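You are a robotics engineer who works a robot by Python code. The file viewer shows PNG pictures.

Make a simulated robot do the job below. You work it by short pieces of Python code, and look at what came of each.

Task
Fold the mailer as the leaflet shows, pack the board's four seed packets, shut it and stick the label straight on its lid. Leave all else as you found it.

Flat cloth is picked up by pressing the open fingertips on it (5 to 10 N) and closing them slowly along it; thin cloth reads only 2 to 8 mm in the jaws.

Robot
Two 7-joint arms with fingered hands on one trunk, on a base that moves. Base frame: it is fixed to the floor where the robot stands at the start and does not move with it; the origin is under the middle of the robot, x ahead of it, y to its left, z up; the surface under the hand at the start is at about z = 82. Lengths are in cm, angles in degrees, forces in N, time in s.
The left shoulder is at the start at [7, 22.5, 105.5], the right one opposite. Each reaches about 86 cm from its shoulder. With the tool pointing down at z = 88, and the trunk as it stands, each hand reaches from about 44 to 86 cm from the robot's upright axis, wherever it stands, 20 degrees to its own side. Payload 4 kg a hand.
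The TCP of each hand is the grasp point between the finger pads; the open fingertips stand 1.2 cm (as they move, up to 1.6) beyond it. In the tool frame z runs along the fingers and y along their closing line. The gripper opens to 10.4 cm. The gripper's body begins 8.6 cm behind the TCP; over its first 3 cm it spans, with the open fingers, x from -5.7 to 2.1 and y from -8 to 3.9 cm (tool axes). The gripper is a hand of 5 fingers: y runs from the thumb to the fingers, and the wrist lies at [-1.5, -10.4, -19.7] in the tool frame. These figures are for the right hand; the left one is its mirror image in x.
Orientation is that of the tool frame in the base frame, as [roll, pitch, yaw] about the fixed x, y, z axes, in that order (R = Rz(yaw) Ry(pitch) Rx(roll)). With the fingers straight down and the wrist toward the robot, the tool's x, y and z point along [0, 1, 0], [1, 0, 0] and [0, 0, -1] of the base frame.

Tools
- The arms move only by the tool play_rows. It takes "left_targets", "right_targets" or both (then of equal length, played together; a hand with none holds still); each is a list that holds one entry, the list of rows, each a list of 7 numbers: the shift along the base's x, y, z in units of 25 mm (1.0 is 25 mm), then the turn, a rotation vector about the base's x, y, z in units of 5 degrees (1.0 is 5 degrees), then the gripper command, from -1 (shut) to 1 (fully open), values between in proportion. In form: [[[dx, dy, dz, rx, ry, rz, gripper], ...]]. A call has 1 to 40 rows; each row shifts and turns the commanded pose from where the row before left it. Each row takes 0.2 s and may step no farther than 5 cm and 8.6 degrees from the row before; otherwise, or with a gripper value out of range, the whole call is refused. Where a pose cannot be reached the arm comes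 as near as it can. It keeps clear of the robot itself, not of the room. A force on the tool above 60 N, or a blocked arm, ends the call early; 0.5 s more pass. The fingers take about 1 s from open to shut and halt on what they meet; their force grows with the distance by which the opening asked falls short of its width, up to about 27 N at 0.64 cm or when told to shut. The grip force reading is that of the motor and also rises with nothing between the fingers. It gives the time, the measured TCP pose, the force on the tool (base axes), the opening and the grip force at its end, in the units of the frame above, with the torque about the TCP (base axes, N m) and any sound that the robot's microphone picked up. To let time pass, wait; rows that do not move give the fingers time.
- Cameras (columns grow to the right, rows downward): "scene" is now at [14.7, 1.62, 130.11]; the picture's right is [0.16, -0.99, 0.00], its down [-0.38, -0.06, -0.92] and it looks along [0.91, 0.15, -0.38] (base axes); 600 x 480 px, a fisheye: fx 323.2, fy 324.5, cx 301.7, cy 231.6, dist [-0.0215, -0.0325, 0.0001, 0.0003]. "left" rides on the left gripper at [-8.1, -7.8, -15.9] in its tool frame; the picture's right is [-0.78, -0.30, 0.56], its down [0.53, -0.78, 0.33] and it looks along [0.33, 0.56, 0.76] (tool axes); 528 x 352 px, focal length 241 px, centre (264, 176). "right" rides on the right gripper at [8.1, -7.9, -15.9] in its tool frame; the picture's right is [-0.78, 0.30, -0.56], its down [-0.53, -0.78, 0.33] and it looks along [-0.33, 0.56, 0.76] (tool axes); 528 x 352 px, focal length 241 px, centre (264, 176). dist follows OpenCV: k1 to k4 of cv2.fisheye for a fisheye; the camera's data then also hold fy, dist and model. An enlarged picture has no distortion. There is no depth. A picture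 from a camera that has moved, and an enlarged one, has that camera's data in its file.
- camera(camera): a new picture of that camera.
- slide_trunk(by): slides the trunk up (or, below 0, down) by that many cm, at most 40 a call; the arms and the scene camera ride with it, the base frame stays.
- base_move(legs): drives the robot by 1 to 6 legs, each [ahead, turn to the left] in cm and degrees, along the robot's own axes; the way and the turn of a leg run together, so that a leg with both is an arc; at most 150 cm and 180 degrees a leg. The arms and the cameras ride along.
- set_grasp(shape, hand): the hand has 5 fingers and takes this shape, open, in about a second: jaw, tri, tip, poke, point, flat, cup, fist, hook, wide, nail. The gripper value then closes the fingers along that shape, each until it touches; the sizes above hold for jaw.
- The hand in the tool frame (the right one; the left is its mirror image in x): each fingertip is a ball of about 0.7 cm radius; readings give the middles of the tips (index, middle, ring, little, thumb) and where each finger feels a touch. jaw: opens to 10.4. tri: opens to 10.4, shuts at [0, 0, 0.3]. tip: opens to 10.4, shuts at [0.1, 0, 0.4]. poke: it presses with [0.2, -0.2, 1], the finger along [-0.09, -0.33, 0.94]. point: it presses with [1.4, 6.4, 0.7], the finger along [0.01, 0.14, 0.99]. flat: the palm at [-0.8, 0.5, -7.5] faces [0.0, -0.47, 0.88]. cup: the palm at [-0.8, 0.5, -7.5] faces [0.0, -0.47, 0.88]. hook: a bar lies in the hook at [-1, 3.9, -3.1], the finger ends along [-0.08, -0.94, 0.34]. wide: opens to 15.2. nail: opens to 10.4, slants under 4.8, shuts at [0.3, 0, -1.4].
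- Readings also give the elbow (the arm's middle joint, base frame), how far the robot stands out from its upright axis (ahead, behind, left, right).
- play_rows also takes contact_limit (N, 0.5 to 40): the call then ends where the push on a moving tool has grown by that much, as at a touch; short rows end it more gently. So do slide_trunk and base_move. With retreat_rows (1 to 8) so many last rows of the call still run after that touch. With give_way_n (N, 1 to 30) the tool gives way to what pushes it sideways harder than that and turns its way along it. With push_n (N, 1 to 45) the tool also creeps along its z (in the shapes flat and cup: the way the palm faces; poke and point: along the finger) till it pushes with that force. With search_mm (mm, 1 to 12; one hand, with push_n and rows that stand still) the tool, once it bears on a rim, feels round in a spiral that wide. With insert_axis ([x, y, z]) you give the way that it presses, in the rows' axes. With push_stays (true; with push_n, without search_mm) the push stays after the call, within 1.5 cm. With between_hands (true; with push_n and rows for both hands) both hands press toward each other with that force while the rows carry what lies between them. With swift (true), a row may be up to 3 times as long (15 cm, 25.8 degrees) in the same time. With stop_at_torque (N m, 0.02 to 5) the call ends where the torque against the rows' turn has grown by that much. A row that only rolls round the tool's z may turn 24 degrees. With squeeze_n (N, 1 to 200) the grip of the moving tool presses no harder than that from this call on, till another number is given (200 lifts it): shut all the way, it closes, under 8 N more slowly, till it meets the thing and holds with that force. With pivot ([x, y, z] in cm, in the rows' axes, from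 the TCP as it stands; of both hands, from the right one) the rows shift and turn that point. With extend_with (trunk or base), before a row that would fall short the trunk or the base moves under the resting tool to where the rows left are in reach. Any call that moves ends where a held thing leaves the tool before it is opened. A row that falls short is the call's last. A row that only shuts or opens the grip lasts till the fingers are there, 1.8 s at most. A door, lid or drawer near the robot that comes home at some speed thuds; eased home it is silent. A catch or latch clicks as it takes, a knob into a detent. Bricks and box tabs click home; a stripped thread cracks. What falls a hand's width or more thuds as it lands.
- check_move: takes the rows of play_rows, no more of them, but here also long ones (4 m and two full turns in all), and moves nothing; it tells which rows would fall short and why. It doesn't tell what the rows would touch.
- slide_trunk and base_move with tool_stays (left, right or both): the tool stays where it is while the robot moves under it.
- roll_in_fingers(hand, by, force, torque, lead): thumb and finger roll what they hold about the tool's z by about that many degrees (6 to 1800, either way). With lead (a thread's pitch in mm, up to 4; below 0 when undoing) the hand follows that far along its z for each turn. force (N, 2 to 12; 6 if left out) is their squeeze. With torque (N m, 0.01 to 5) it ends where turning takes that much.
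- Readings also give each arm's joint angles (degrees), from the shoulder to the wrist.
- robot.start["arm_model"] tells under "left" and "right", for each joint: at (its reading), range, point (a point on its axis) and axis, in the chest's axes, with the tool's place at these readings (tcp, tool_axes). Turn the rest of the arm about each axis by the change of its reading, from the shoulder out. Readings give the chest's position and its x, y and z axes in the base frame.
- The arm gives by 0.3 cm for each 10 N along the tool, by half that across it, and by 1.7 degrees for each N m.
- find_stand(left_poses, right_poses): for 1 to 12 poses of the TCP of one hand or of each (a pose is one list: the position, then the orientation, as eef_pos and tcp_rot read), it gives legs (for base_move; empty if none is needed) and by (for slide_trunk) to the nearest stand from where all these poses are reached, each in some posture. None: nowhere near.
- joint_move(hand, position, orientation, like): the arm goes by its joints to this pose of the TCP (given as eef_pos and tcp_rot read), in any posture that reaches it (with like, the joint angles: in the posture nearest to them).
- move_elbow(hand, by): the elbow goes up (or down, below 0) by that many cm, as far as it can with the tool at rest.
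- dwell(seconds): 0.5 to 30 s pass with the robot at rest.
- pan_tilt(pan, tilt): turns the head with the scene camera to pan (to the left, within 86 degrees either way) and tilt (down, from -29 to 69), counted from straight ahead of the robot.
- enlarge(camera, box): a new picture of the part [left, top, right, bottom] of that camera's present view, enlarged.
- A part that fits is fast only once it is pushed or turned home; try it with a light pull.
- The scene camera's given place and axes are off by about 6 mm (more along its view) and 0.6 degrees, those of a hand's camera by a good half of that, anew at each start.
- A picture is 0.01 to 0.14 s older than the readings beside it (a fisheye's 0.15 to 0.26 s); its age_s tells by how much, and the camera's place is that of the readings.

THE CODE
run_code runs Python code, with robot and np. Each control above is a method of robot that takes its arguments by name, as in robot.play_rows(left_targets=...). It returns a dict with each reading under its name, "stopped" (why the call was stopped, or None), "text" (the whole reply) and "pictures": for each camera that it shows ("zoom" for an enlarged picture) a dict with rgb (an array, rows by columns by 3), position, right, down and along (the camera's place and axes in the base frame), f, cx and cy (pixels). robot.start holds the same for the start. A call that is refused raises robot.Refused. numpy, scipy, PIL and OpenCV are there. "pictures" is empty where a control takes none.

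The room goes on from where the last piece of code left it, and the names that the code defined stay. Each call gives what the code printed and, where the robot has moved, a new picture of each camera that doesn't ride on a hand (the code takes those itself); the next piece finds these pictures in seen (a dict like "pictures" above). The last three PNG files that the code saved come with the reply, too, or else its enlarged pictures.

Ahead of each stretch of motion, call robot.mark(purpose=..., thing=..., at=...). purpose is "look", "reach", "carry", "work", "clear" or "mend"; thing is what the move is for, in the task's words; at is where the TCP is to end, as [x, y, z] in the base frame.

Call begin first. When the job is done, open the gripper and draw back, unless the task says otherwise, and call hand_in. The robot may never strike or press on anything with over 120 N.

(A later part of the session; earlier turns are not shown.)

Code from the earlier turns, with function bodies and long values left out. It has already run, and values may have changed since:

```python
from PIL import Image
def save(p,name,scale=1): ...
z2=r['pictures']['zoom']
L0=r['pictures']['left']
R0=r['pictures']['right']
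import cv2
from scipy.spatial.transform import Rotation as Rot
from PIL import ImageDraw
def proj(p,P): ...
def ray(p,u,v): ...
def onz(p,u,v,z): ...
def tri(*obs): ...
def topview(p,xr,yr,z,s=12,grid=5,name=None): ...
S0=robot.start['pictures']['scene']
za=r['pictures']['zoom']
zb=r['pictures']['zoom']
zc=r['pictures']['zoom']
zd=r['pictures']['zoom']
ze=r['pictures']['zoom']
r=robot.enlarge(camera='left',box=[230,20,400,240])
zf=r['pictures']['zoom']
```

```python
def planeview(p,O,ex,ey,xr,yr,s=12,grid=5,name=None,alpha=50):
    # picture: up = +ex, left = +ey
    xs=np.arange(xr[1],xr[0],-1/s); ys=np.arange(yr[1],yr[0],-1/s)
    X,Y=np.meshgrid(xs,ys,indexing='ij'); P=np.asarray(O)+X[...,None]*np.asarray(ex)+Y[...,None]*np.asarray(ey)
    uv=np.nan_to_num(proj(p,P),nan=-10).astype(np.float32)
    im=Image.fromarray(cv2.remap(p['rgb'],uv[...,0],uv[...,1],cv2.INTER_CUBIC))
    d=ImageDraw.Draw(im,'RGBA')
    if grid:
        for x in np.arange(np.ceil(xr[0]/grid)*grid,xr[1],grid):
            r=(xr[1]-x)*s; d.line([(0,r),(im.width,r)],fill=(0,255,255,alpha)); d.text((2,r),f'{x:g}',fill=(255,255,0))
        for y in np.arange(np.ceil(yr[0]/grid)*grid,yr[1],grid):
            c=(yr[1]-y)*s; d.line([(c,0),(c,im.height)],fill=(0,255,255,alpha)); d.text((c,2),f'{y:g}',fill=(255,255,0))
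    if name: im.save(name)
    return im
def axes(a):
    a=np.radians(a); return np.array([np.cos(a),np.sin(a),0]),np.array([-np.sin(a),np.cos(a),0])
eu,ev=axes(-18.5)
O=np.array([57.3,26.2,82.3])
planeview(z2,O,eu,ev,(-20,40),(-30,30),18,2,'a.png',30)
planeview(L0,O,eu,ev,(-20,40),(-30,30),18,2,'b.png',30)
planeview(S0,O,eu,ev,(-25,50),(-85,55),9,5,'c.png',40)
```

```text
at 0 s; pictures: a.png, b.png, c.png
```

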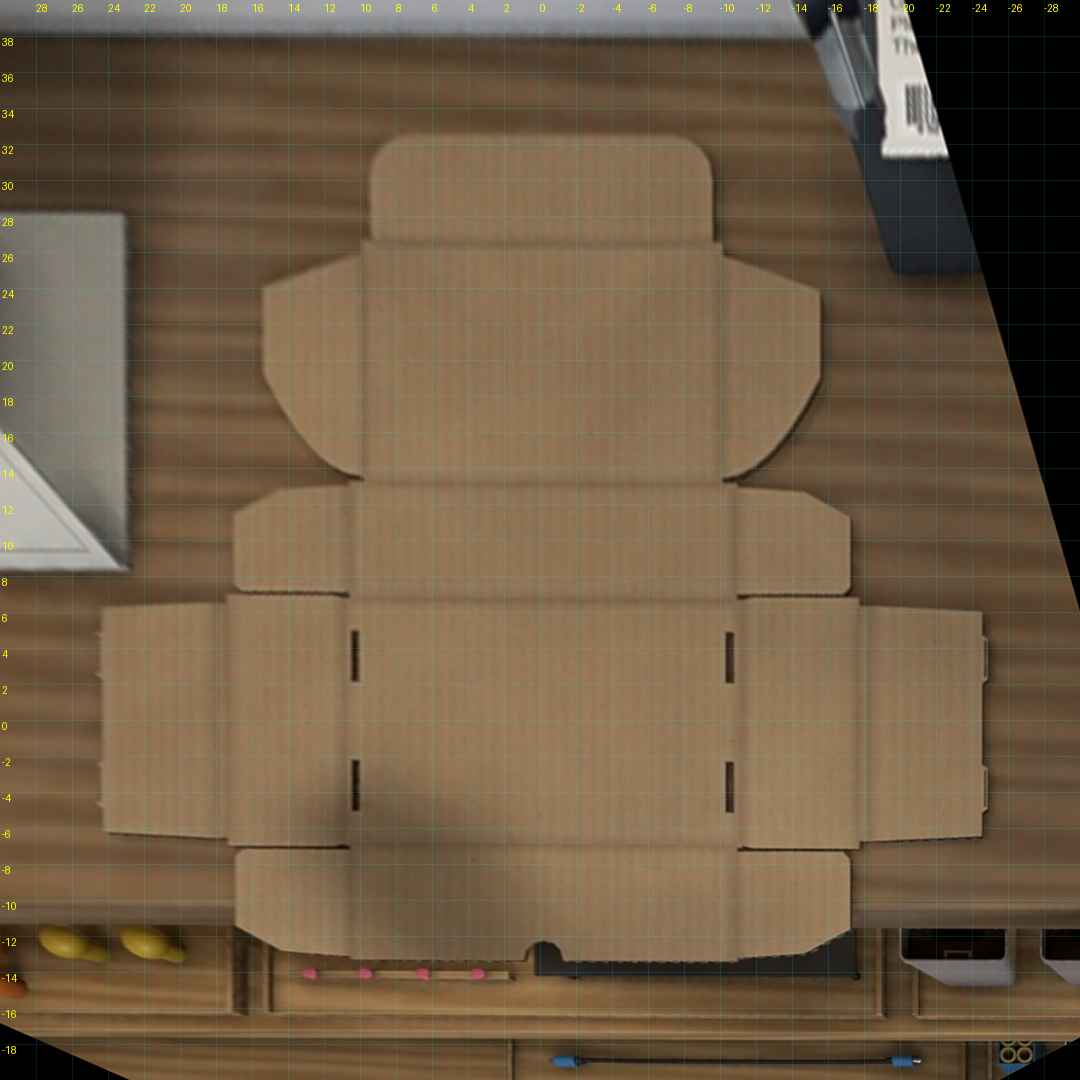

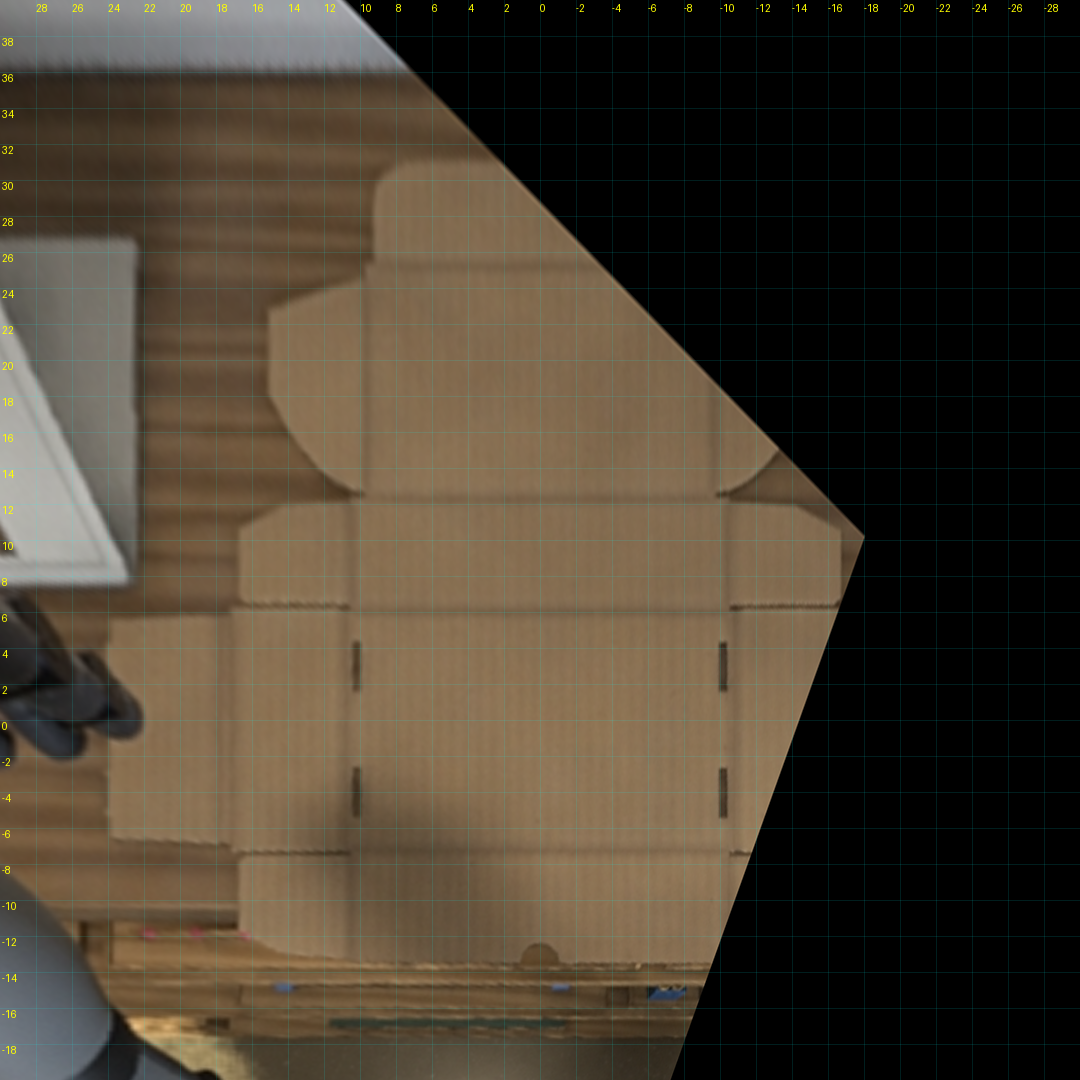

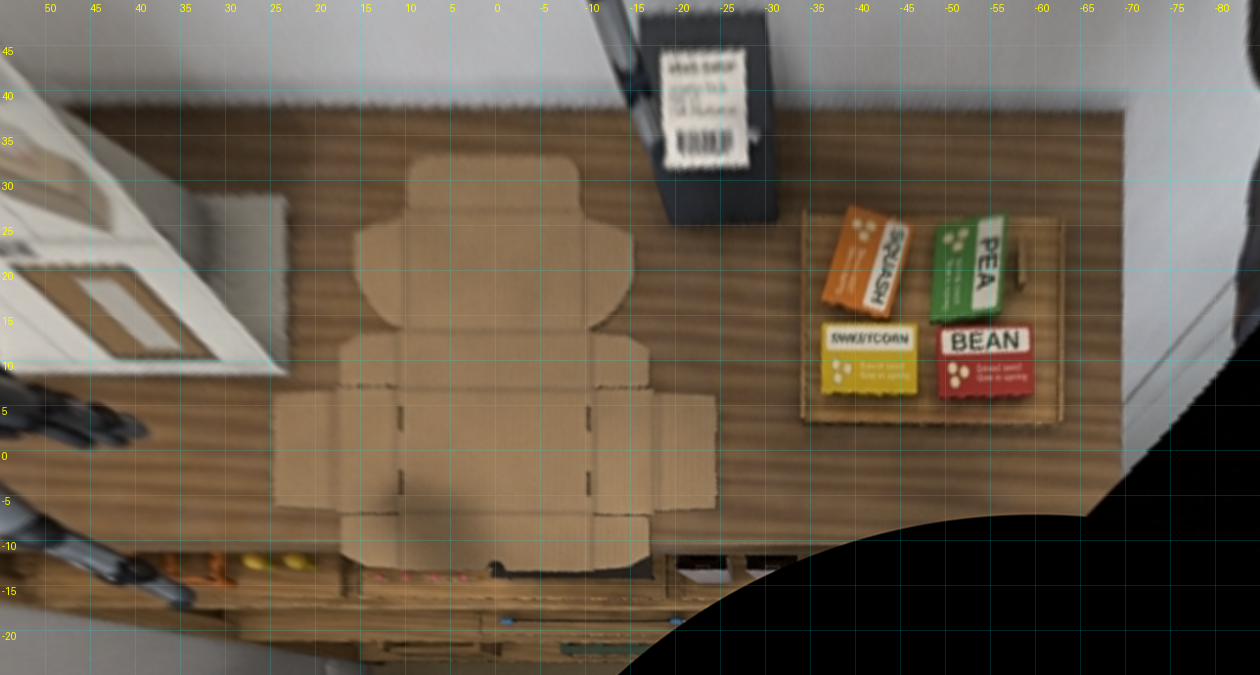

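```python
from scipy.optimize import least_squares
AM=robot.start['arm_model']
def fk(hand,q,full=False):
    m=AM[hand]; R=np.eye(3); t=np.zeros(3); pts=[]
    for i in range(7):
        p=np.array(m['point'][i]); a=np.array(m['axis'][i]); a=a/np.linalg.norm(a)
        pts.append(R@p+t)
        Ri=Rot.from_rotvec(a*np.radians(q[i]-m['at'][i])).as_matrix()
        t=t+R@(p-Ri@p); R=R@Ri
    P=R@np.array(m['tcp'])+t; RR=R@np.array(m['tool_axes']).T
    return (P,RR,pts) if full else (P,RR)
def ik(hand,P,R,q0=None,reg=0.02):
    m=AM[hand]; rg=np.array(m['range']); mid=rg.mean(1); half=(rg[:,1]-rg[:,0])/2
    q0=np.clip(np.array(m['at'] if q0 is None else q0,float),rg[:,0]+1,rg[:,1]-1)
    def f(q):
        p,r=fk(hand,q)
        return np.r_[p-P,np.degrees(Rot.from_matrix(r@R.T).as_rotvec())*0.3,reg*10*((q-mid)/half)**3]
    s=least_squares(f,q0,bounds=(rg[:,0],rg[:,1]),max_nfev=80)
    e=f(s.x); return s.x,np.linalg.norm(e[:3]),np.linalg.norm(e[3:6])/0.3,np.min(np.minimum(s.x-rg[:,0],rg[:,1]-s.x))
RD=np.array([[0,1,0],[1,0,0],[0,0,-1.]]).T   # default: columns = tool axes
def ori(yaw=0,pitch=0,roll=0):
    # pitch>0: fingers swing forward (toward tool y); roll>0 about the heading axis; then yaw about up
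    return Rot.from_euler('z',yaw,degrees=True).as_matrix()@Rot.from_euler('x',roll,degrees=True).as_matrix()@Rot.from_euler('y',-pitch,degrees=True).as_matrix()@RD
print(ori(0,45))
tests={'hold':([0,-20,1],ori(0)),'front45':([-9,-3,4],ori(20,45)),'frontend':([2,-3,6],ori(20,0)),
 'side':([0,-22,1],ori(90,25)),'side_in':([0,-9,3],ori(90,0)),'side_in2':([0,-9,3],ori(90,-20)),'back':([20,-14,1],ori(90,25)),'back0':([25,-5,1],ori(0,-20)),
 'backend':([0,0,6],ori(0,0)),'label':([25,-20,8],ori(0,70)),'label2':([-4,-2,8],ori(0,70)),'label3':([-4,-2,8],ori(45,70)),'pack':([10,-50,1],ori(0))}
for D in (50,56,62):
  for H in (105.5,120):
    out=[]
    for k,(p,R) in tests.items():
        P=np.array([p[0]+D,p[1],p[2]+82-H])
        best=min((ik('right',P,R,q0) for q0 in (None,[40,80,7,116,-80,90,-27],[30,40,-30,90,0,20,0])),key=lambda s:s[1]+s[2]-0.01*s[3])
        out.append(f'{k}:{best[1]:.1f}/{best[2]:.0f}/m{best[3]:.0f}')
    print(D,H,' '.join(out))
```

```text
[[ 0.          0.70710678  0.70710678]
 [ 1.          0.          0.        ]
 [ 0.          0.70710678 -0.70710678]]
50 105.5 hold:0.0/0/m18 front45:1.1/2/m0 frontend:0.0/0/m31 side:0.0/0/m49 side_in:0.0/0/m34 side_in2:0.0/0/m37 back:0.6/3/m6 back0:1.1/4/m5 backend:0.0/0/m31 label:0.0/0/m44 label2:0.0/0/m16 label3:0.0/0/m14 pack:0.0/0/m57
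50 120 hold:0.0/0/m27 front45:0.0/0/m18 frontend:0.0/0/m35 side:0.0/0/m51 side_in:0.0/0/m40 side_in2:0.0/0/m44 back:1.9/8/m5 back0:1.9/7/m5 backend:0.0/0/m28 label:0.0/0/m42 label2:0.0/0/m38 label3:0.0/0/m37 pack:0.0/0/m68
56 105.5 hold:0.0/0/m31 front45:0.0/0/m6 frontend:0.0/0/m44 side:0.0/0/m44 side_in:0.0/0/m43 side_in2:0.0/0/m35 back:2.8/12/m5 back0:3.5/14/m5 backend:0.0/0/m41 label:0.0/0/m39 label2:0.0/0/m23 label3:0.0/0/m25 pack:0.0/0/m55
56 120 hold:0.0/0/m39 front45:0.0/0/m25 frontend:0.0/0/m48 side:0.0/0/m44 side_in:0.0/0/m50 side_in2:0.0/0/m42 back:4.2/17/m5 back0:4.7/16/m5 backend:0.0/0/m30 label:0.0/0/m37 label2:0.0/0/m36 label3:0.0/0/m46 pack:0.0/0/m51
62 105.5 hold:0.0/0/m42 front45:0.0/0/m15 frontend:0.0/0/m46 side:0.0/0/m35 side_in:0.0/0/m46 side_in2:0.0/0/m38 back:5.2/21/m5 back0:6.3/23/m5 backend:0.0/0/m38 label:0.0/0/m36 label2:0.0/0/m32 label3:0.0/0/m36 pack:0.0/0/m36
62 120 hold:0.0/0/m50 front45:0.0/0/m33 frontend:0.0/0/m44 side:0.0/0/m20 side_in:0.0/0/m46 side_in2:0.0/0/m39 back:6.8/26/m5 back0:8.1/24/m5 backend:0.0/0/m37 label:1.7/4/m5 label2:0.0/0/m33 label3:0.0/0/m53 pack:0.0/0/m10
at 0 s; pictures: none, as the robot has not moved
```

```python
def tb(P): d=np.asarray(P)-O; return np.round([d@eu,d@ev,d[2]],1)
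print('bin foot',onz(S0,90,448,0), 'pot',tb(onz(S0,85,255,82)))
print('leaflet top right',tri((S0,198,190),(L0,170,-12)))
robot.mark(purpose='look',thing='floor on the way to the mailer',at=[61.2,0.6,102.2])
r=robot.pan_tilt(pan=60,tilt=50)
```

```text
bin foot [ 45.88091011 107.87946815   0.        ] pot [ 9.3 80.5 -0.3]
leaflet top right (array([ 90.60463006,  42.4839952 , 106.11340074]), [2.0967696113444463, 2.0967696113444094])
at 2 s; pictures: scene
```

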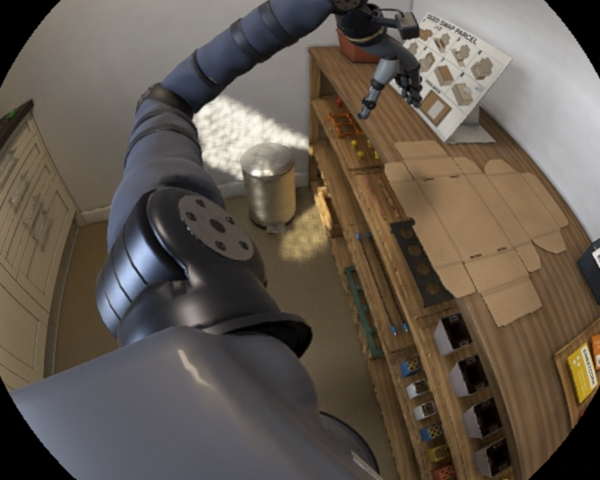

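```python
S1=seen['scene']
print({k:v for k,v in S1.items() if k!='rgb'})
for n,(u,v) in {'bin':(275,232),'cab far':(78,222),'cab near':(55,370),'wall':(150,212),'base rim':(375,470),'base rim2':(350,428)}.items():
    P=onz(S1,u,v,0 if 'rim' not in n else 25); print(n,np.round(P),tb(P))
print('leaflet TR',tri((S0,198,190),(S1,513,57)),'TL',tri((S0,118,179),(S1,430,13)))
print(tb(tri((S0,198,190),(S1,513,57))[0]))
planeview(S1,[O[0],O[1],0],eu,ev,(-170,20),(-80,130),4,10,'a.png',40)
print(robot.find_stand(right_poses=[[57,15,84,180,0,71.5]],left_poses=[[63,45,84,180,0,71.5]])['text'])
```

```text
{'position': array([  9.06,   7.01, 125.75]), 'right': array([ 0.8658, -0.5004,  0.    ]), 'down': array([-0.3834, -0.6632, -0.6428]), 'along': array([ 0.3216,  0.5565, -0.766 ]), 'f': 323.2, 'cx': 301.7, 'cy': 231.6, 'fy': 324.5, 'dist': array([-0.0215, -0.0325,  0.0001,  0.0003]), 'model': 'fisheye', 'age_s': 0.198}
bin [ 50. 105.   0.] [-31.9  72.3 -82.3]
cab far [-59. 178.   0.] [-158.3  106.6  -82.3]
cab near [-87.  83.   0.] [-154.7    7.6  -82.3]
wall [ -8. 156.  -0.] [-102.7  102.3  -82.3]
base rim [ 24. -10.  25.] [-19.9 -44.6 -57.3]
base rim2 [26.  7. 25.] [-23.9 -28.5 -57.3]
leaflet TR (array([ 76.68807091,  35.30765615, 112.48919651]), [0.30374197962106425, 0.3037419796210884]) TL (array([ 88.31013743,  69.66590409, 112.23176426]), [0.011809017600640652, 0.011809017600618732])
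[15.5 14.8 30.2]
legs: [[7.5, 0.0]]
by: 0.0
at 2 s; pictures: scene, a.png
```

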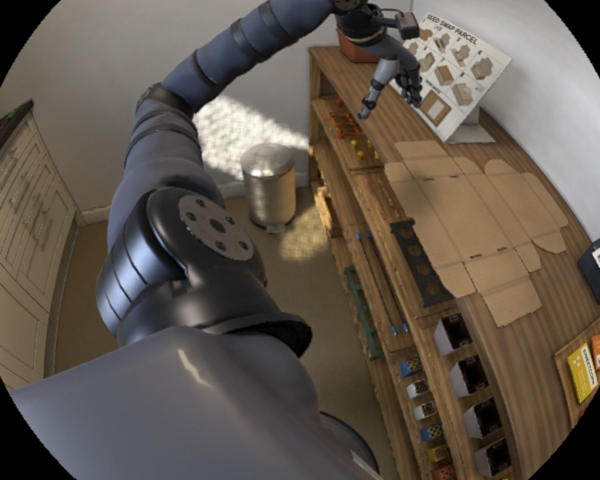

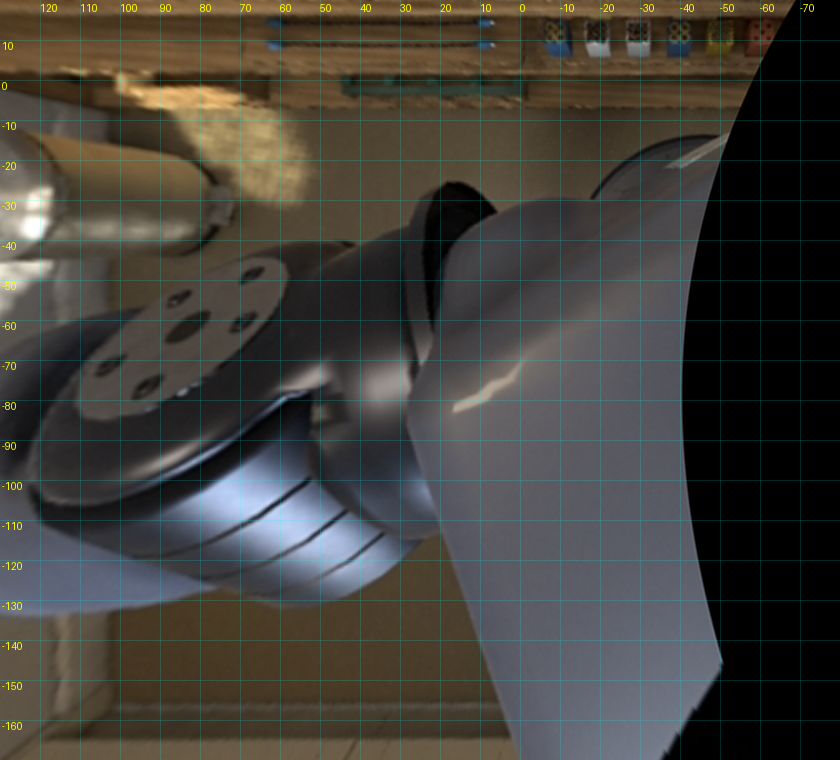

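```python
C0=np.array([56.95,26.35,82.0])
goal=C0-51*eu
st=np.array([-0.37,0.02]); d=goal[:2]-st; ang=np.degrees(np.arctan2(d[1],d[0])); print(goal,ang,np.linalg.norm(d))
robot.mark(purpose='reach',thing='mailer',at=list(np.round(goal+61*eu+[0,0,30],1)))
r=robot.slide_trunk(by=10)
r=robot.base_move(legs=[[0,float(ang)],[float(np.linalg.norm(d)),0],[0,float(-18.5-ang)]]); print(r['text'])
r=robot.pan_tilt(pan=0,tilt=48); print(r['text'])
```

```text
[ 8.58549358 42.53253748 82.        ] 78.1042626363957 43.44556028003467
t: 13.6
left_eef_pos: [66.64, 62.31, 110.1]
left_tcp_rot: [-180.0, 0.0, 68.0]
left_ft_force: [-0.2, -0.3, 0.0]
left_torque: [-0.01, 0.01, 0.02]
left_finger_gap: 10.35
left_grip_force: 0.0
left_shape: jaw
left_fingertips: [[-0.65, 5.77, 0.33], [1.09, 5.93, 0.34], [2.81, 5.99, 0.04], [4.27, 5.67, -1.95], [0.03, -5.87, 0.19]]
left_joint angles: [40.4, 81.4, -7.5, 116.5, 80.5, -90.3, 27.3]
left_elbow: [41.2, 87.65, 113.02]
right_eef_pos: [66.01, 18.79, 112.27]
right_tcp_rot: [-179.9, 0.0, 67.9]
right_ft_force: [0.8, 0.4, 0.8]
right_torque: [-0.02, 0.01, 0.02]
right_finger_gap: 10.36
right_grip_force: 0.1
right_shape: jaw
right_fingertips: [[0.66, 5.77, 0.29], [-1.13, 5.96, 0.35], [-2.79, 5.97, -0.01], [-4.29, 5.67, -1.92], [-0.01, -5.91, 0.18]]
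right_joint angles: [103.9, 13.4, -80.3, 80.7, -112.7, 90.2, -114.7]
right_elbow: [34.23, 0.46, 123.58]
trunk travel left (down, up): [-65.0, 29.0]
robot x, y, heading: [9.1, 41.31, -21.9]
stands out: [68.7, 27.0, 62.2, 35.1]
chest position: [9.24, 41.15, 115.37]
chest axes: [[0.9266, -0.3761, -0.0001], [0.3761, 0.9266, -0.0006], [0.0003, 0.0005, 1.0]]
head pan, tilt: [60.0, 50.0]
t: 15.2
left_eef_pos: [66.61, 62.31, 110.1]
left_tcp_rot: [-180.0, 0.0, 67.9]
left_ft_force: [-0.1, -0.6, -0.5]
left_torque: [-0.02, 0.0, 0.01]
left_finger_gap: 10.35
left_grip_force: 0.1
left_shape: jaw
left_fingertips: [[-0.65, 5.77, 0.33], [1.09, 5.93, 0.34], [2.81, 5.99, 0.04], [4.27, 5.67, -1.95], [0.03, -5.87, 0.19]]
left_joint angles: [40.4, 81.4, -7.5, 116.5, 80.5, -90.2, 27.3]
left_elbow: [40.71, 87.63, 113.04]
right_eef_pos: [66.02, 18.78, 112.28]
right_tcp_rot: [-179.9, 0.0, 67.9]
right_ft_force: [0.2, 0.1, -0.1]
right_torque: [-0.01, -0.02, 0.01]
right_finger_gap: 10.36
right_grip_force: 0.0
right_shape: jaw
right_fingertips: [[0.66, 5.77, 0.29], [-1.13, 5.96, 0.35], [-2.79, 5.97, -0.01], [-4.29, 5.67, -1.92], [-0.01, -5.91, 0.18]]
right_joint angles: [103.9, 13.4, -80.3, 80.7, -112.7, 90.2, -114.7]
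right_elbow: [34.38, 0.79, 123.85]
trunk travel left (down, up): [-65.0, 29.0]
robot x, y, heading: [9.1, 41.31, -21.8]
stands out: [68.7, 27.0, 62.2, 35.1]
chest position: [9.23, 41.1, 115.37]
chest axes: [[0.9269, -0.3753, -0.0002], [0.3753, 0.9269, -0.0002], [0.0002, 0.0001, 1.0]]
head pan, tilt: [0.1, 48.0]
at 15 s; pictures: scene
```

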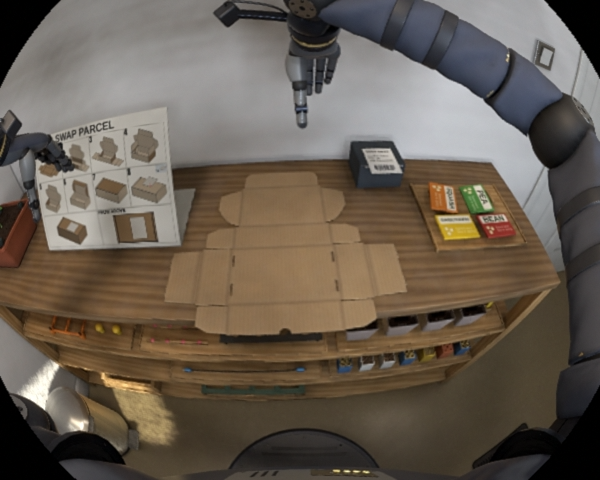

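```python
S2=seen['scene']
def zoom(cam,box,name=None,sc=1.0):
    p=robot.enlarge(camera=cam,box=[int(b) for b in box])['pictures']['zoom']
    if name: save(p,name,sc)
    return p
def cam(c,name=None,sc=1.0):
    p=robot.camera(camera=c)['pictures'][c]
    if name: save(p,name,sc)
    return p
Z2=zoom('scene',[160,150,415,345]); L1=cam('left'); R1=cam('right')
ZLf=zoom('scene',[30,100,200,260],'c.png',1.6)
O=np.array([56.95,26.35,82.3])
planeview(Z2,O,eu,ev,(-16,40),(-28,28),18,2,'a.png',30)
im=Image.new('RGB',(1056,352)); im.paste(Image.fromarray(L1['rgb']),(0,0)); im.paste(Image.fromarray(R1['rgb']),(528,0)); im.save('b.png')
```

```text
at 15 s; pictures: c.png, a.png, b.png
```

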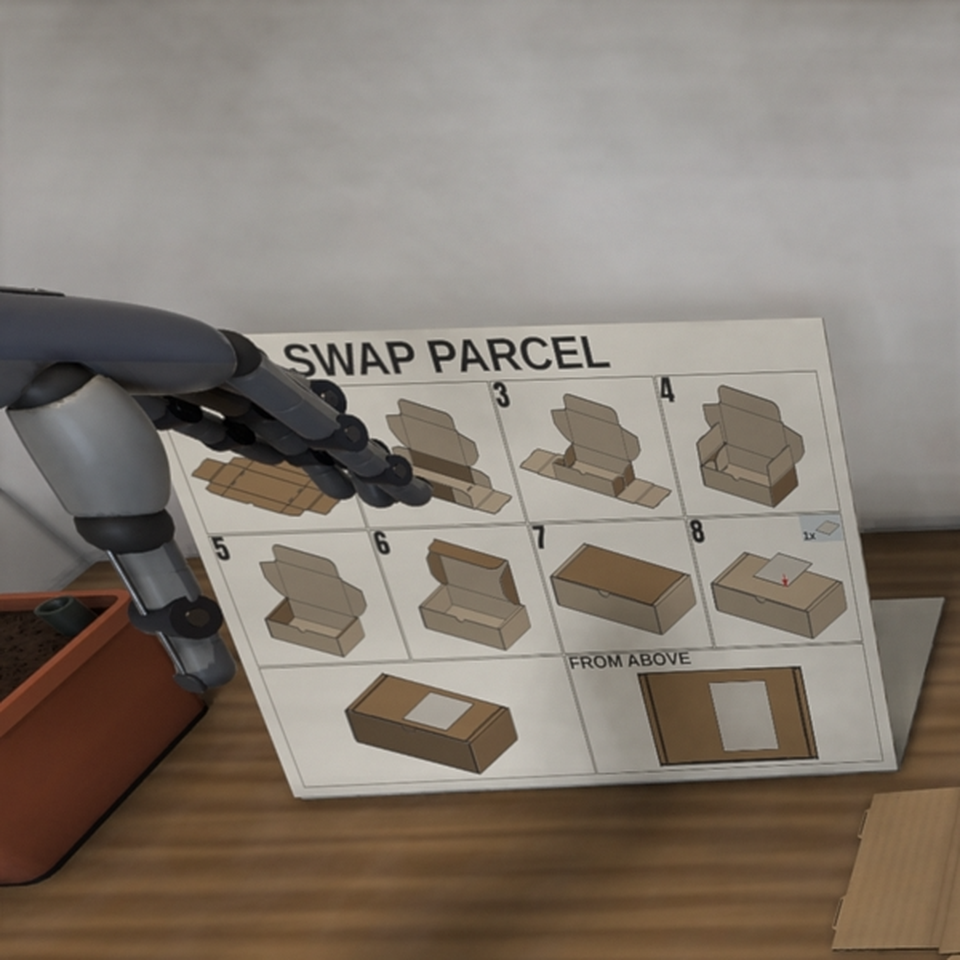

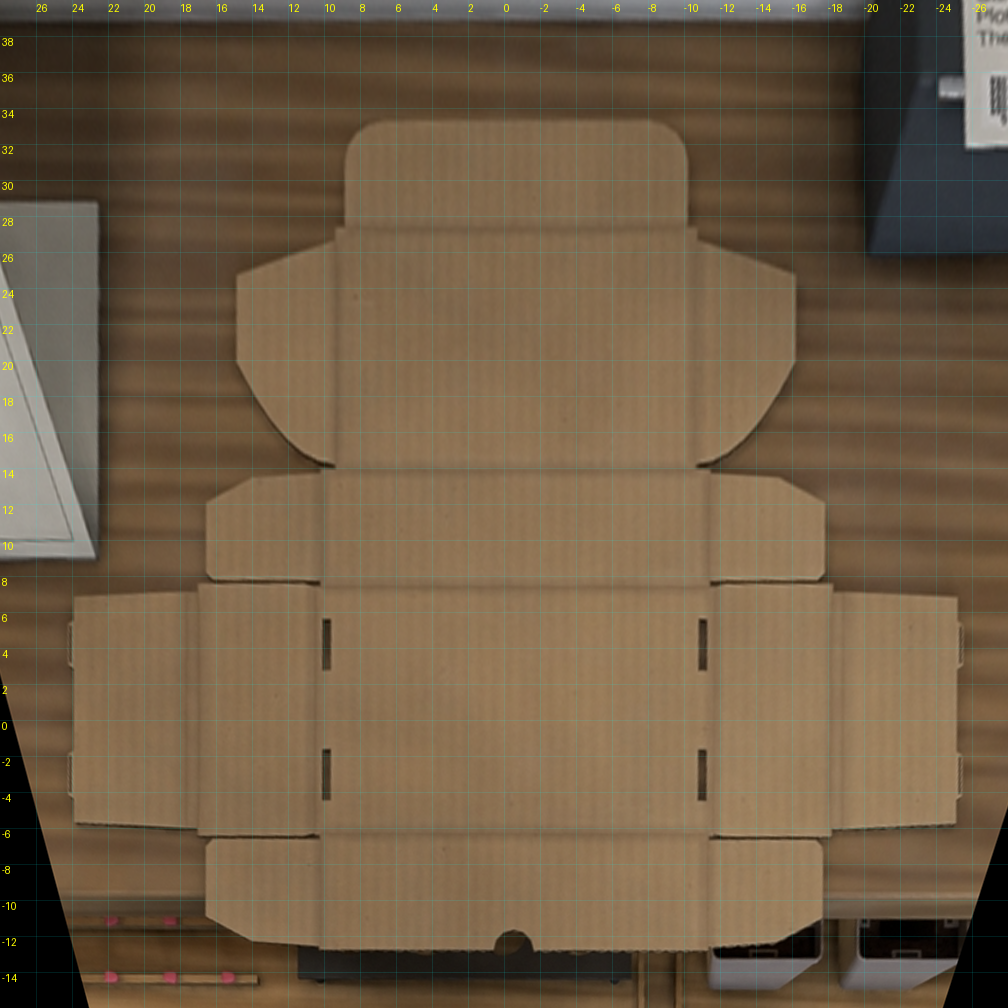

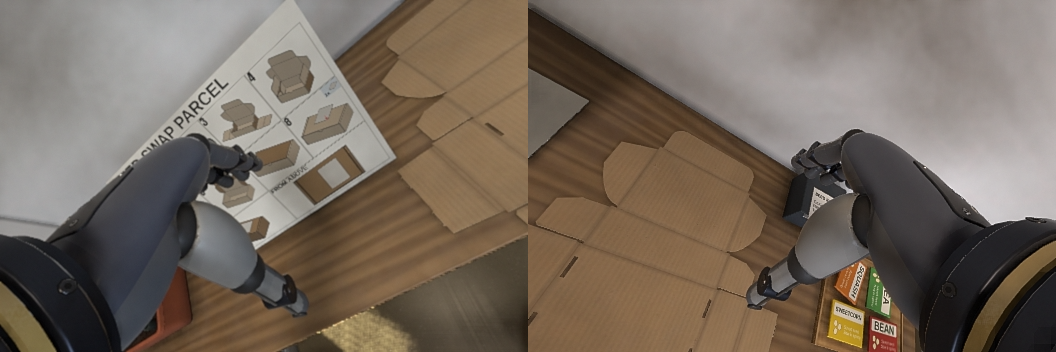

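```python
s_=16; xr_=(-18,40); yr_=(-30,30)
def rect(p): 
    return np.array(planeview(p,O,eu,ev,xr_,yr_,s_,0))
ref=rect(Z2)
feat=[(5.6,10),(2.8,10),(-1.7,10),(-4.4,10),(5.6,-11),(2.8,-11),(-1.7,-11),(-4.4,-11),(24.8,15),(24.8,-16.1),(27.2,9.3),(27.2,-10.4),(14.1,9.8),(14.1,-10.9),(12.2,16.6),(12.2,-17.7),(7.7,10.6),(7.7,-11.6),(-6.5,10.6),(-6.5,-11.6),(6.8,24),(6.8,-25.1),(-5.7,24),(-5.7,-25),(7.7,17),(7.7,-18),(32.7,8.3),(32.7,-9.3)]
def g(im): 
    a=cv2.cvtColor(im,cv2.COLOR_RGB2GRAY).astype(np.float32); return cv2.GaussianBlur(a,(0,0),1.5)
views={'z2':(z2,0),'L0':(L0,1),'R0':(R0,2),'Z2':(Z2,0),'L1':(L1,1),'R1':(R1,2)}
obs=[]
for k,(p,c) in views.items():
    im=rect(p); G=g(im); Gr=g(ref); n=0
    for i,(u,v) in enumerate(feat):
        r0=int((xr_[1]-u)*s_); c0=int((yr_[1]-v)*s_); h=22; m=34
        T=Gr[r0-h:r0+h+1,c0-h:c0+h+1]; W=G[r0-h-m:r0+h+m+1,c0-h-m:c0+h+m+1]
        res=cv2.matchTemplate(W,T,cv2.TM_CCOEFF_NORMED); _,mx,_,loc=cv2.minMaxLoc(res)
        rr=r0+loc[1]-m; cc=c0+loc[0]-m
        if mx<0.8 or im[rr-h:rr+h,cc-h:cc+h].sum(-1).min()==0 or abs(loc[0]-m)==m or abs(loc[1]-m)==m: continue
        P=O+(xr_[1]-rr/s_)*eu+(yr_[1]-cc/s_)*ev
        obs.append((k,i,proj(p,P))); n+=1
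    print(k,n)
def corr(p,x):
    B=np.array([p['right'],p['down'],p['along']]).T
    q=dict(p); q['position']=p['position']+B@x[:3]; B2=B@Rot.from_rotvec(np.radians(x[3:])).as_matrix()
    q['right'],q['down'],q['along']=B2.T; return q
def res_(x):
    cs=x[:18].reshape(3,6); z=x[18]; pts=x[19:].reshape(-1,2); out=[]
    V={k:corr(p,cs[c]) for k,(p,c) in views.items()}
    for k,i,uv in obs:
        P=O+pts[i,0]*eu+pts[i,1]*ev; P[2]=z
        out+=list((onz(V[k],*uv,z)-P)[:2]/0.08)
    out+=list(cs[0]/[.4,.4,.6,.4,.4,.4])+list((cs[1:]/[.25,.25,.35,.25,.25,.25]).ravel())+[(z-82.3)/0.6]
    return np.array(out)
x0=np.r_[np.zeros(18),82.3,np.array(feat).ravel()]
sol=least_squares(res_,x0,loss='soft_l1'); CS=sol.x[:18].reshape(3,6); print(np.round(CS,2),sol.x[18],np.median(np.abs(sol.fun))*0.08)
print(np.round(sol.x[19:].reshape(-1,2),2))
```

```text
z2 28
L0 18
R0 13
Z2 28
L1 11
R1 17
[[-0.55  0.29  1.7  -0.4  -0.34 -0.1 ]
 [-0.19 -0.16  0.31 -0.14  0.1  -0.07]
 [ 0.02  0.28 -0.32  0.32  0.17  0.08]] 82.14659723523798 0.026266317569390414
[[  4.91  10.55]
 [  2.22  10.54]
 [ -2.16  10.5 ]
 [ -4.76  10.5 ]
 [  4.98  -9.85]
 [  2.3   -9.86]
 [ -2.08  -9.91]
 [ -4.66  -9.92]
 [ 23.42  15.47]
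 [ 23.51 -14.53]
 [ 25.77   9.98]
 [ 25.83  -9.05]
 [ 13.12  10.39]
 [ 13.19  -9.67]
 [ 11.32  17.  ]
 [ 11.47 -16.19]
 [  6.97  11.16]
 [  7.06 -10.38]
 [ -6.8   11.07]
 [ -6.71 -10.46]
 [  6.08  24.22]
 [  6.18 -23.42]
 [ -6.06  24.21]
 [ -5.88 -23.48]
 [  6.97  17.41]
 [  7.09 -16.57]
 [ 31.08   9.03]
 [ 31.12  -7.91]]
at 15 s; pictures: none, as the robot has not moved
```

```python
CAMI={'scene':0,'left':1,'right':2}
_zoom,_cam=zoom,cam
def zoom(c,box,name=None,sc=1.0): return corr(_zoom(c,box,name,sc),CS[CAMI[c]])
def cam(c,name=None,sc=1.0): return corr(_cam(c,name,sc),CS[CAMI[c]])
class F: pass
B=F(); B.o=O+0.12*eu+0.33*ev; B.o[2]=81.9; B.a=-18.2
def BR(): return Rot.from_euler('z',B.a,degrees=True).as_matrix()
def W(p): return B.o+np.asarray(p,float)@BR().T
def Bx(P): return (np.asarray(P,float)-B.o)@BR()
ST={}
def upd(r):
    for h in ('left','right'):
        if h+'_eef_pos' in r:
            ST[h]=dict(P=np.array(r[h+'_eef_pos']),R=Rot.from_euler('xyz',r[h+'_tcp_rot'],degrees=True).as_matrix(),tips=np.array(r[h+'_fingertips']),q=r[h+'_joint angles'],f=np.array(r[h+'_ft_force']),gap=r[h+'_finger_gap'],gf=r[h+'_grip_force'],el=r[h+'_elbow'],tq=np.array(r[h+'_torque']))
    ST['last']=r
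    return r
upd(r)
G={'left':1.0,'right':1.0}
def gv(gap,full=10.4): return float(np.clip(2*gap/full-1,-1,1))
def pose(h): return Bx(ST[h]['P']),BR().T@ST[h]['R']
def ypr(R):
    a=Rot.from_matrix(R@RD.T).as_euler('ZXY',degrees=True); return np.round([a[0],-a[2],a[1]],1)
def tipsB(h):
    p,R=pose(h); return p+ST[h]['tips']@R.T
def show(hs=('left','right')):
    r=ST['last']; 
    print('t',r.get('t'),'stopped:',r.get('stopped'))
    for l in r['text'].split('\n'):
        if not any(l.startswith(k) for k in ('t:','left_eef','right_eef','left_tcp','right_tcp','left_ft_force:','right_ft_force:','left_torque','right_torque','left_finger_gap','right_finger_gap','left_grip_f','right_grip_f','left_shape','right_shape','left_fingertips','right_fingertips','left_joint','right_joint','left_elbow','right_elbow','trunk tr','robot x','stands','chest','head')): print('  >',l)
    for h in hs:
        p,R=pose(h); s=ST[h]; T=tipsB(h)
        print(f' {h}: p',np.round(p,2),'ypr',ypr(R),'F',np.round(s['f']@BR(),1),'gap',s['gap'],'gf',s['gf'],'idx',np.round(T[0],2),'thumb',np.round(T[4],2),'q',np.round(s['q']).astype(int))
def interp(h,wps,start=None,step=2.5,astep=7.5):
    # wps: list of (p,R,g[,n]) in box frame; None keeps the value
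    p,R=pose(h) if start is None else start; g=G[h]; out=[]
    for w in wps:
        p1=p if w[0] is None else np.asarray(w[0],float); R1=R if w[1] is None else w[1]; g1=g if len(w)<3 or w[2] is None else w[2]
        rv=Rot.from_matrix(R1@R.T).as_rotvec()
        n=w[3] if len(w)>3 else max(1,int(np.ceil(max(np.linalg.norm(p1-p)/step,np.degrees(np.linalg.norm(rv))/astep)-1e-6)))
        for i in range(1,n+1):
            out.append((p+(p1-p)*i/n,Rot.from_rotvec(rv*i/n).as_matrix()@R,g+(g1-g)*i/n))
        p,R,g=p1,R1,g1
    return out
def torows(h,seq,start=None):
    p,R=pose(h) if start is None else start; rows=[]; M=BR()
    for p1,R1,g in seq:
        rows.append([float(x) for x in np.r_[M@(p1-p)/2.5,M@np.degrees(Rot.from_matrix(R1@R.T).as_rotvec())/5,np.clip(g,-1,1)]]); p,R=p1,R1
    return rows
CMD={}
def mv(left=None,right=None,check=False,step=2.5,astep=7.5,usecmd=(),quiet=False,**kw):
    seqs={}; st={h:(CMD[h] if h in usecmd else None) for h in ('left','right')}
    for h,w in (('left',left),('right',right)):
        if w is not None: seqs[h]=interp(h,w,st[h],step,astep)
    n=max(len(s) for s in seqs.values())
    for h in seqs: seqs[h]+= [seqs[h][-1]]*(n-len(seqs[h]))
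    a={h+'_targets':[torows(h,s,st[h])] for h,s in seqs.items()}
    if check:
        print(n,'rows:',robot.check_move(**a)['text']); return
    r=upd(robot.play_rows(**a,**kw))
    for h,s in seqs.items(): G[h]=s[-1][2]; CMD[h]=s[-1][:2]
    if not quiet: show(tuple(seqs))
    return r
def mark(purpose,thing,p): robot.mark(purpose=purpose,thing=thing,at=[float(x) for x in np.round(W(p),1)])
def shape(h,s):
    upd(robot.set_grasp(shape=s,hand=h)); G[h]=1.0
def bview(p,ur,vr,w=0.25,s=18,grid=2,name=None):
    M=BR(); return planeview(p,W([0,0,w]),M[:,0],M[:,1],ur,vr,s,grid,name,30)
def bw(p,u,v,w): return Bx(onz(p,u,v,B.o[2]+w))
show()
mv(left=[([-2,22,20],ori(-40),0.4),([1.5,5.5,5],ori(-90),gv(4))],right=[([-6,-8,22],ori(15,18),0.4),([-15,-6,6],ori(30,35),gv(4.5))],check=True,step=3.5)
```

```text
t 15.2 stopped: None
 left: p [-2.18 36.85 28.2 ] ypr [-3.9 -0.   0. ] F [ 0.1 -0.6 -0.5] gap 10.35 gf 0.1 idx [ 3.54 35.81 27.87] thumb [-8.03 37.28 28.01] q [ 40  81  -8 116  80 -90  27]
 right: p [10.86 -4.69 30.38] ypr [-3.9 -0.1  0. ] F [ 0.2  0.2 -0.1] gap 10.36 gf 0.0 idx [16.66 -4.42 30.08] thumb [ 4.96 -4.3  30.21] q [ 104   13  -80   81 -113   90 -115]
12 rows: right hand would fall short: row 8, 9, 10, 11, 12 (row 8: joint 4 at its end (1 is at the shoulder); short by 2.8 cm and 3.0 degrees; the last pose is in reach with the trunk moved by 5.0 cm; with extend_with the robot looks for a place from which the rows are in reach)
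left fingertips at the last pose, as now bent (base frame): [[57.8, 26.0, 86.6], [59.4, 25.3, 86.5], [61.0, 24.7, 86.9], [62.5, 24.5, 88.8], [62.0, 36.9, 86.7]]
right fingertips at the last pose, as now bent (base frame): [[45.7, 27.2, 90.9], [46.2, 25.6, 90.8], [46.3, 23.9, 91.2], [45.4, 22.1, 92.6], [36.4, 24.6, 84.2]]
at 15 s; pictures: scene
```

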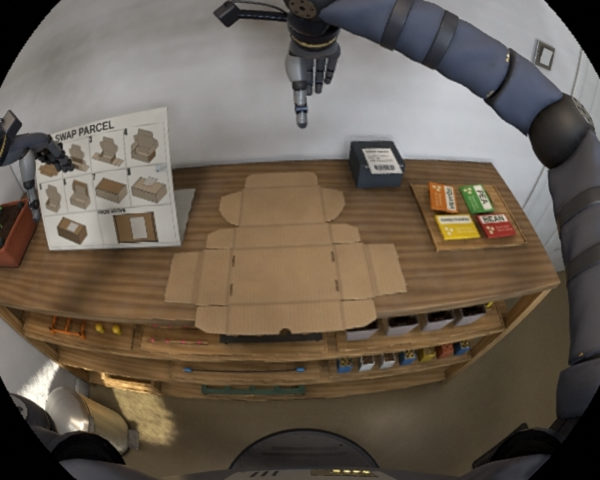

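```python
mark('reach','mailer front wall',[-15,-6,4])
upd(robot.slide_trunk(by=6))
shape('right','nail'); print(ST['right']['tips'])
wl=[([-2,22,22],ori(-40),0.4),([1.5,5.5,3.5],ori(-90),gv(4))]; wr=[([-4,-8,22],ori(15,15),0.4),([-15,-6,4],ori(30,30),gv(4.5))]
mv(left=wl,right=wr,check=True,step=3.5)
```

```text
[[-0.11  5.83  0.2 ]
 [-0.9  -0.4  -4.62]
 [-2.56 -0.78 -4.94]
 [-3.56 -0.87 -5.6 ]
 [-0.01 -5.91  0.18]]
14 rows: right hand would fall short: row 9, 10, 11, 12, 13 (row 9: joint 5 at its end (1 is at the shoulder); short by 2.4 cm and 2.0 degrees; another posture of the arm reaches the last pose; with extend_with the robot looks for a place from which the rows are in reach)
left fingertips at the last pose, as now bent (base frame): [[57.9, 26.0, 85.1], [59.5, 25.4, 85.0], [61.0, 24.8, 85.4], [62.6, 24.6, 87.3], [62.1, 36.9, 85.2]]
right fingertips at the last pose, as now bent (base frame): [[46.1, 26.5, 88.8], [38.7, 24.0, 89.8], [38.5, 22.3, 90.1], [38.3, 21.1, 90.5], [36.2, 24.4, 82.9]]
at 18 s; pictures: scene
```

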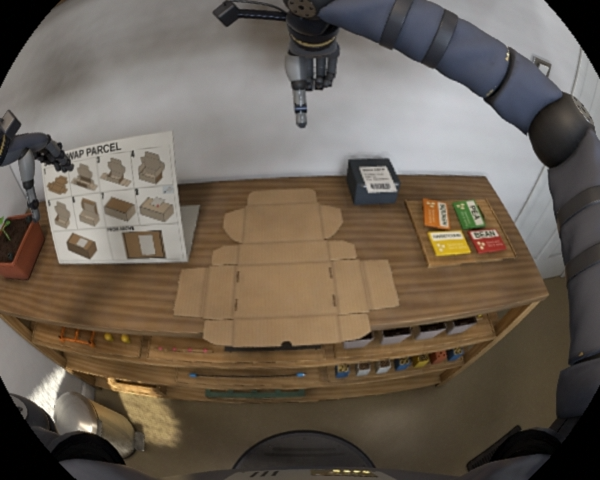

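```python
def chest():
    r=ST['last']; return np.array(r['chest position']),np.array(r['chest axes']).T
def ikB(h,p,R,q0=None,reg=0.02):
    c,A=chest(); return ik(h,A.T@(W(p)-c),A.T@BR()@R,q0,reg)
def armB(h,q):
    c,A=chest(); P,R,pts=fk(h,q,True); return np.array([Bx(c+A@x) for x in pts])
def sols(h,p,R,n=14,seed=0):
    rng=np.random.default_rng(seed); rg=np.array(AM[h]['range']); out=[]
    for i in range(n):
        q,e,a,m=ikB(h,p,R,rng.uniform(rg[:,0]*0.8,rg[:,1]*0.8))
        if e<0.2 and a<1 and not any(np.abs(q-o).max()<10 for o in out): out.append(q)
    for q in out: print('   ',np.round(q).astype(int),'elbow',np.round(armB(h,q)[3]))
print(ST['right']['q'],Bx(chest()[0]))
for k,(p,R) in {'f30/30':([-15,-6,1],ori(30,30)),'f0/30':([-15,-6,1],ori(0,30)),'f0/15':([-14,-6,1],ori(0,15)),'fend':([0,-6,5],ori(20,0)),'side':([0,-22,1],ori(90,25)),'back':([18,-14,1],ori(70,30)),'ear':([-6,-14,4],ori(45,0))}.items():
    print(k); sols('right',p,R)
```

```text
[104.1, 13.3, -80.4, 80.6, -112.5, 90.1, -114.6] [-50.08358503  -1.2502712   39.55      ]
f30/30
    [  25   46  -88  129  141   53 -101] elbow [-36. -47.  17.]
    [  0  41 -61 129 -32 -42  57] elbow [-45. -44.  13.]
    [ -36   -8  -13  129 -151   40  132] elbow [-62. -18.  12.]
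    [ 16  45 -78 129 -37 -49  72] elbow [-39. -47.  16.]
f0/30
    [ -10   20  -60  125  122   67 -115] elbow [-50. -34.   8.]
    [-12  19 -59 125 -58 -66  64] elbow [-51. -33.   8.]
f0/15
    [  -4   15  -55  128  145   79 -130] elbow [-46. -31.   7.]
    [ -8  13 -51 128 -36 -76  46] elbow [-49. -30.   7.]
    [  86    1 -139  128 -162   98  -35] elbow [-12. -26.  35.]
    [  5  21 -64 128 -32 -85  59] elbow [-42. -34.   8.]
fend
    [ 58  29 -80 109  31 -71  57] elbow [-20. -40.  24.]
    [ 34  19 -51 109  20 -82  34] elbow [-26. -35.  14.]
    [  77   29 -102  109 -143   61 -107] elbow [-17. -40.  32.]
side
    [ 52  46 -72  70 -44  65  82] elbow [-27. -48.  25.]
    [ 88  -9 140  70  99  99  22] elbow [-12. -23.  37.]
    [  86  -10  136   70  -77 -102 -158] elbow [-12. -22.  36.]
    [  88   37 -141   70 -164  -57 -132] elbow [-19. -45.  37.]
    [ 35  37 -37  70 110 -79 -89] elbow [-29. -44.  18.]
back
    [ 62  11 -65  16 -42  64  77] elbow [-16. -31.  25.]
    [ 69  -3 121  16 135  76  65] elbow [-14. -26.  27.]
    [  59   -1   38   16   35  -77 -104] elbow [-16. -27.  24.]
    [  71   10 -133   16 -152  -63 -114] elbow [-14. -30.  27.]
    [  58    6  -17   16   90  -70 -100] elbow [-16. -29.  24.]
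ear
    [ 50  49 -74 119  48 -54  22] elbow [-28. -49.  25.]
    [  11   15  -18  119 -147   88  162] elbow [-37. -32.   8.]
    [  74   50 -102  119 -133   42 -143] elbow [-24. -50.  33.]
    [ 35  44 -56 119  47 -63  12] elbow [-31. -47.  20.]
    [ 62  50 -88 119  48 -48  29] elbow [-26. -50.  29.]
at 18 s; pictures: none, as the robot has not moved
```

```python
def jm(h,p,R,like=None):
    e=Rot.from_matrix(BR()@R).as_euler('xyz',degrees=True)
    kw={} if like is None else dict(like=[float(x) for x in like])
    upd(robot.joint_move(hand=h,position=[float(x) for x in W(p)],orientation=[float(x) for x in e],**kw)); show((h,))
q,e,a,m=ikB('right',[-8,-10,14],ori(25,10),[40,45,-75,125,10,-50,45]); print(np.round(q),e,a,m)
jm('right',[-8,-10,14],ori(25,10),q)
wl=[([-2,22,22],ori(-40),0.4),([1.5,5.5,3.5],ori(-90),gv(4))]; wr=[([-15,-6,3],ori(30,30),gv(4.5),14)]
mv(left=wl,right=wr,check=True,step=3.5)
```

```text
[ 62.  45. -79. 137.  28. -74.  63.] 0.0021916070645117895 0.0060494378231040315 6.522699016470199
Traceback (most recent call last):
  File "code17", line 7, in <module>
    jm('right',[-8,-10,14],ori(25,10),q)
    ~~^^^^^^^^^^^^^^^^^^^^^^^^^^^^^^^^^^
  File "code17", line 5, in jm
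    upd(robot.joint_move(hand=h,position=[float(x) for x in W(p)],orientation=[float(x) for x in e],**kw)); show((h,))
        ~~~~~~~~~~~~~~~~^^^^^^^^^^^^^^^^^^^^^^^^^^^^^^^^^^^^^^^^^^^^^^^^^^^^^^^^^^^^^^^^^^^^^^^^^^^^^^^^^
Refused: it found no way there; nothing moved
at 20 s; pictures: scene
```

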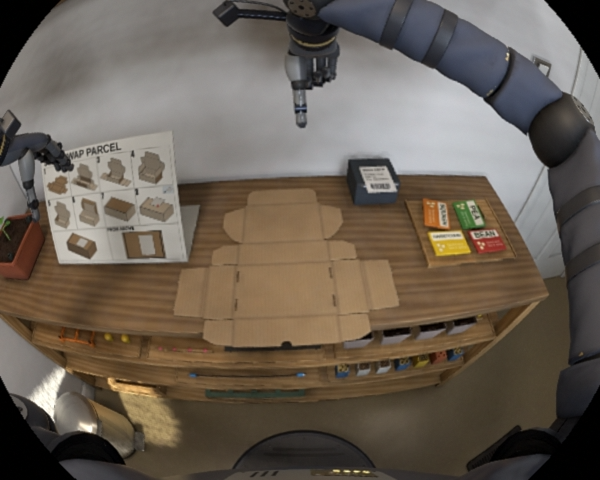

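```python
def fkB(h,q):
    c,A=chest(); P,R=fk(h,q); return Bx(c+A@P),BR().T@A@R
def jpath(h,q0,q1,n=12,pr=False):
    q0=np.array(q0,float);q1=np.array(q1,float); a=fkB(h,q0)[0]; b=fkB(h,q1)[0]; dev=[];low=[]
    for t in np.linspace(0,1,n):
        p,R=fkB(h,q0+(q1-q0)*t); s=np.clip((p-a)@(b-a)/((b-a)@(b-a)),0,1); dev.append(np.linalg.norm(p-a-s*(b-a))); low.append(p[2])
        if pr: print(np.round(p),np.round(armB(h,q0+(q1-q0)*t)[5]))
    return max(dev),min(low)-min(a[2],b[2])
q0=ST['right']['q']
print(jpath('right',q0,q,pr=True))
res=[]
for p in ([-8,-10,14],[-10,-8,8],[-4,-12,14],[0,-15,20],[-2,-8,20],[-10,-15,10]):
  for o in ((30,30),(45,45),(30,50),(60,30),(60,50),(10,50)):
    for qq in ([40,45,-75,125,10,-50,45],[30,45,-80,125,-60,-30,90],[60,50,-90,120,-20,-20,60]):
        q,e,a,m=ikB('right',p,ori(*o),qq,reg=0.002)
        if e<0.1 and m>8: res.append((*jpath('right',q0,q),p,o,np.round(q).astype(int)))
for x in sorted(res,key=lambda x:x[0])[:25]: print(np.round(x[:2],1),*x[2:])
```

```text
[11. -5. 36.] [ 0. -5. 56.]
[ 7.  3. 34.] [-0. -7. 53.]
[ 3.  8. 35.] [-1. -8. 50.]
[-1. 12. 38.] [-2. -9. 47.]
[-2. 12. 41.] [ -4. -10.  44.]
[-1. 11. 44.] [ -5. -11.  42.]
[ 1.  8. 44.] [ -7. -12.  39.]
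[ 4.  5. 41.] [ -9. -13.  37.]
[ 5.  1. 35.] [-12. -14.  35.]
[ 3. -3. 28.] [-14. -15.  34.]
[-1. -6. 20.] [-17. -16.  33.]
[ -8. -10.  14.] [-20. -17.  32.]
(np.float64(21.93401003222034), np.float64(0.0))
[5.6 0. ] [0, -15, 20] (60, 30) [ 106   58 -125  114   -6   10   92]
[6.7 0. ] [-10, -15, 10] (60, 30) [  72   70 -108  126  -12    1   75]
[ 6.7 -0. ] [-10, -15, 10] (60, 30) [  72   70 -108  126  -12    1   75]
[7.5 0. ] [0, -15, 20] (60, 50) [ 40  61 -56 111 -26  20  91]
[ 8.1 -0. ] [0, -15, 20] (60, 50) [ 51  64 -70 111  -6  19  73]
[8.2 0. ] [0, -15, 20] (60, 50) [ 52  64 -71 111  -4  18  71]
[8.3 0. ] [-2, -8, 20] (60, 50) [ 49  57 -69 118 -28   6  92]
[8.9 0. ] [-4, -12, 14] (60, 50) [ 27  58 -54 114 -24  16  77]
[9.2 0. ] [-8, -10, 14] (60, 50) [ 21  59 -52 122 -28  11  78]
[ 9.2 -0.2] [-10, -15, 10] (45, 45) [ 20  69 -65 128 -83 -15 131]
[ 9.3 -0.2] [-10, -15, 10] (45, 45) [ 12  68 -56 128 -82 -11 129]
[9.5 0. ] [-4, -12, 14] (60, 50) [ 35  60 -64 114  -3  15  59]
[9.6 0. ] [-4, -12, 14] (60, 50) [ 36  61 -65 114   0  15  57]
[9.6 0. ] [-10, -15, 10] (60, 50) [ 19  67 -58 117   9  22  40]
[9.6 0. ] [-10, -15, 10] (60, 50) [ 20  67 -60 117  11  22  38]
[ 9.6 -0. ] [-10, -15, 10] (60, 50) [  2  60 -36 117 -24  23  69]
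[9.7 0. ] [-10, -15, 10] (45, 45) [  0  63 -41 128 -75  -4 119]
[9.8 0. ] [-8, -10, 14] (60, 50) [ 26  61 -59 122  -6  10  58]
[10.1  0. ] [-2, -8, 20] (60, 50) [ 53  57 -75 118   1   5  64]
[10.1  0. ] [-10, -8, 8] (60, 50) [ 14  53 -54 117 -16  12  57]
[10.3  0. ] [-8, -10, 14] (60, 50) [ 30  62 -63 122   6  10  46]
[10.4  0. ] [-10, -8, 8] (60, 50) [ 16  54 -57 117  -5  12  46]
[10.5  0. ] [-10, -8, 8] (45, 45) [ 23  56 -71 127 -55 -20  97]
[10.9  0. ] [-10, -8, 8] (45, 45) [ 17  55 -64 127 -50 -17  90]
[11.1  0. ] [-8, -10, 14] (45, 45) [ 28  61 -64 132 -29 -18  80]
at 20 s; pictures: none, as the robot has not moved
```

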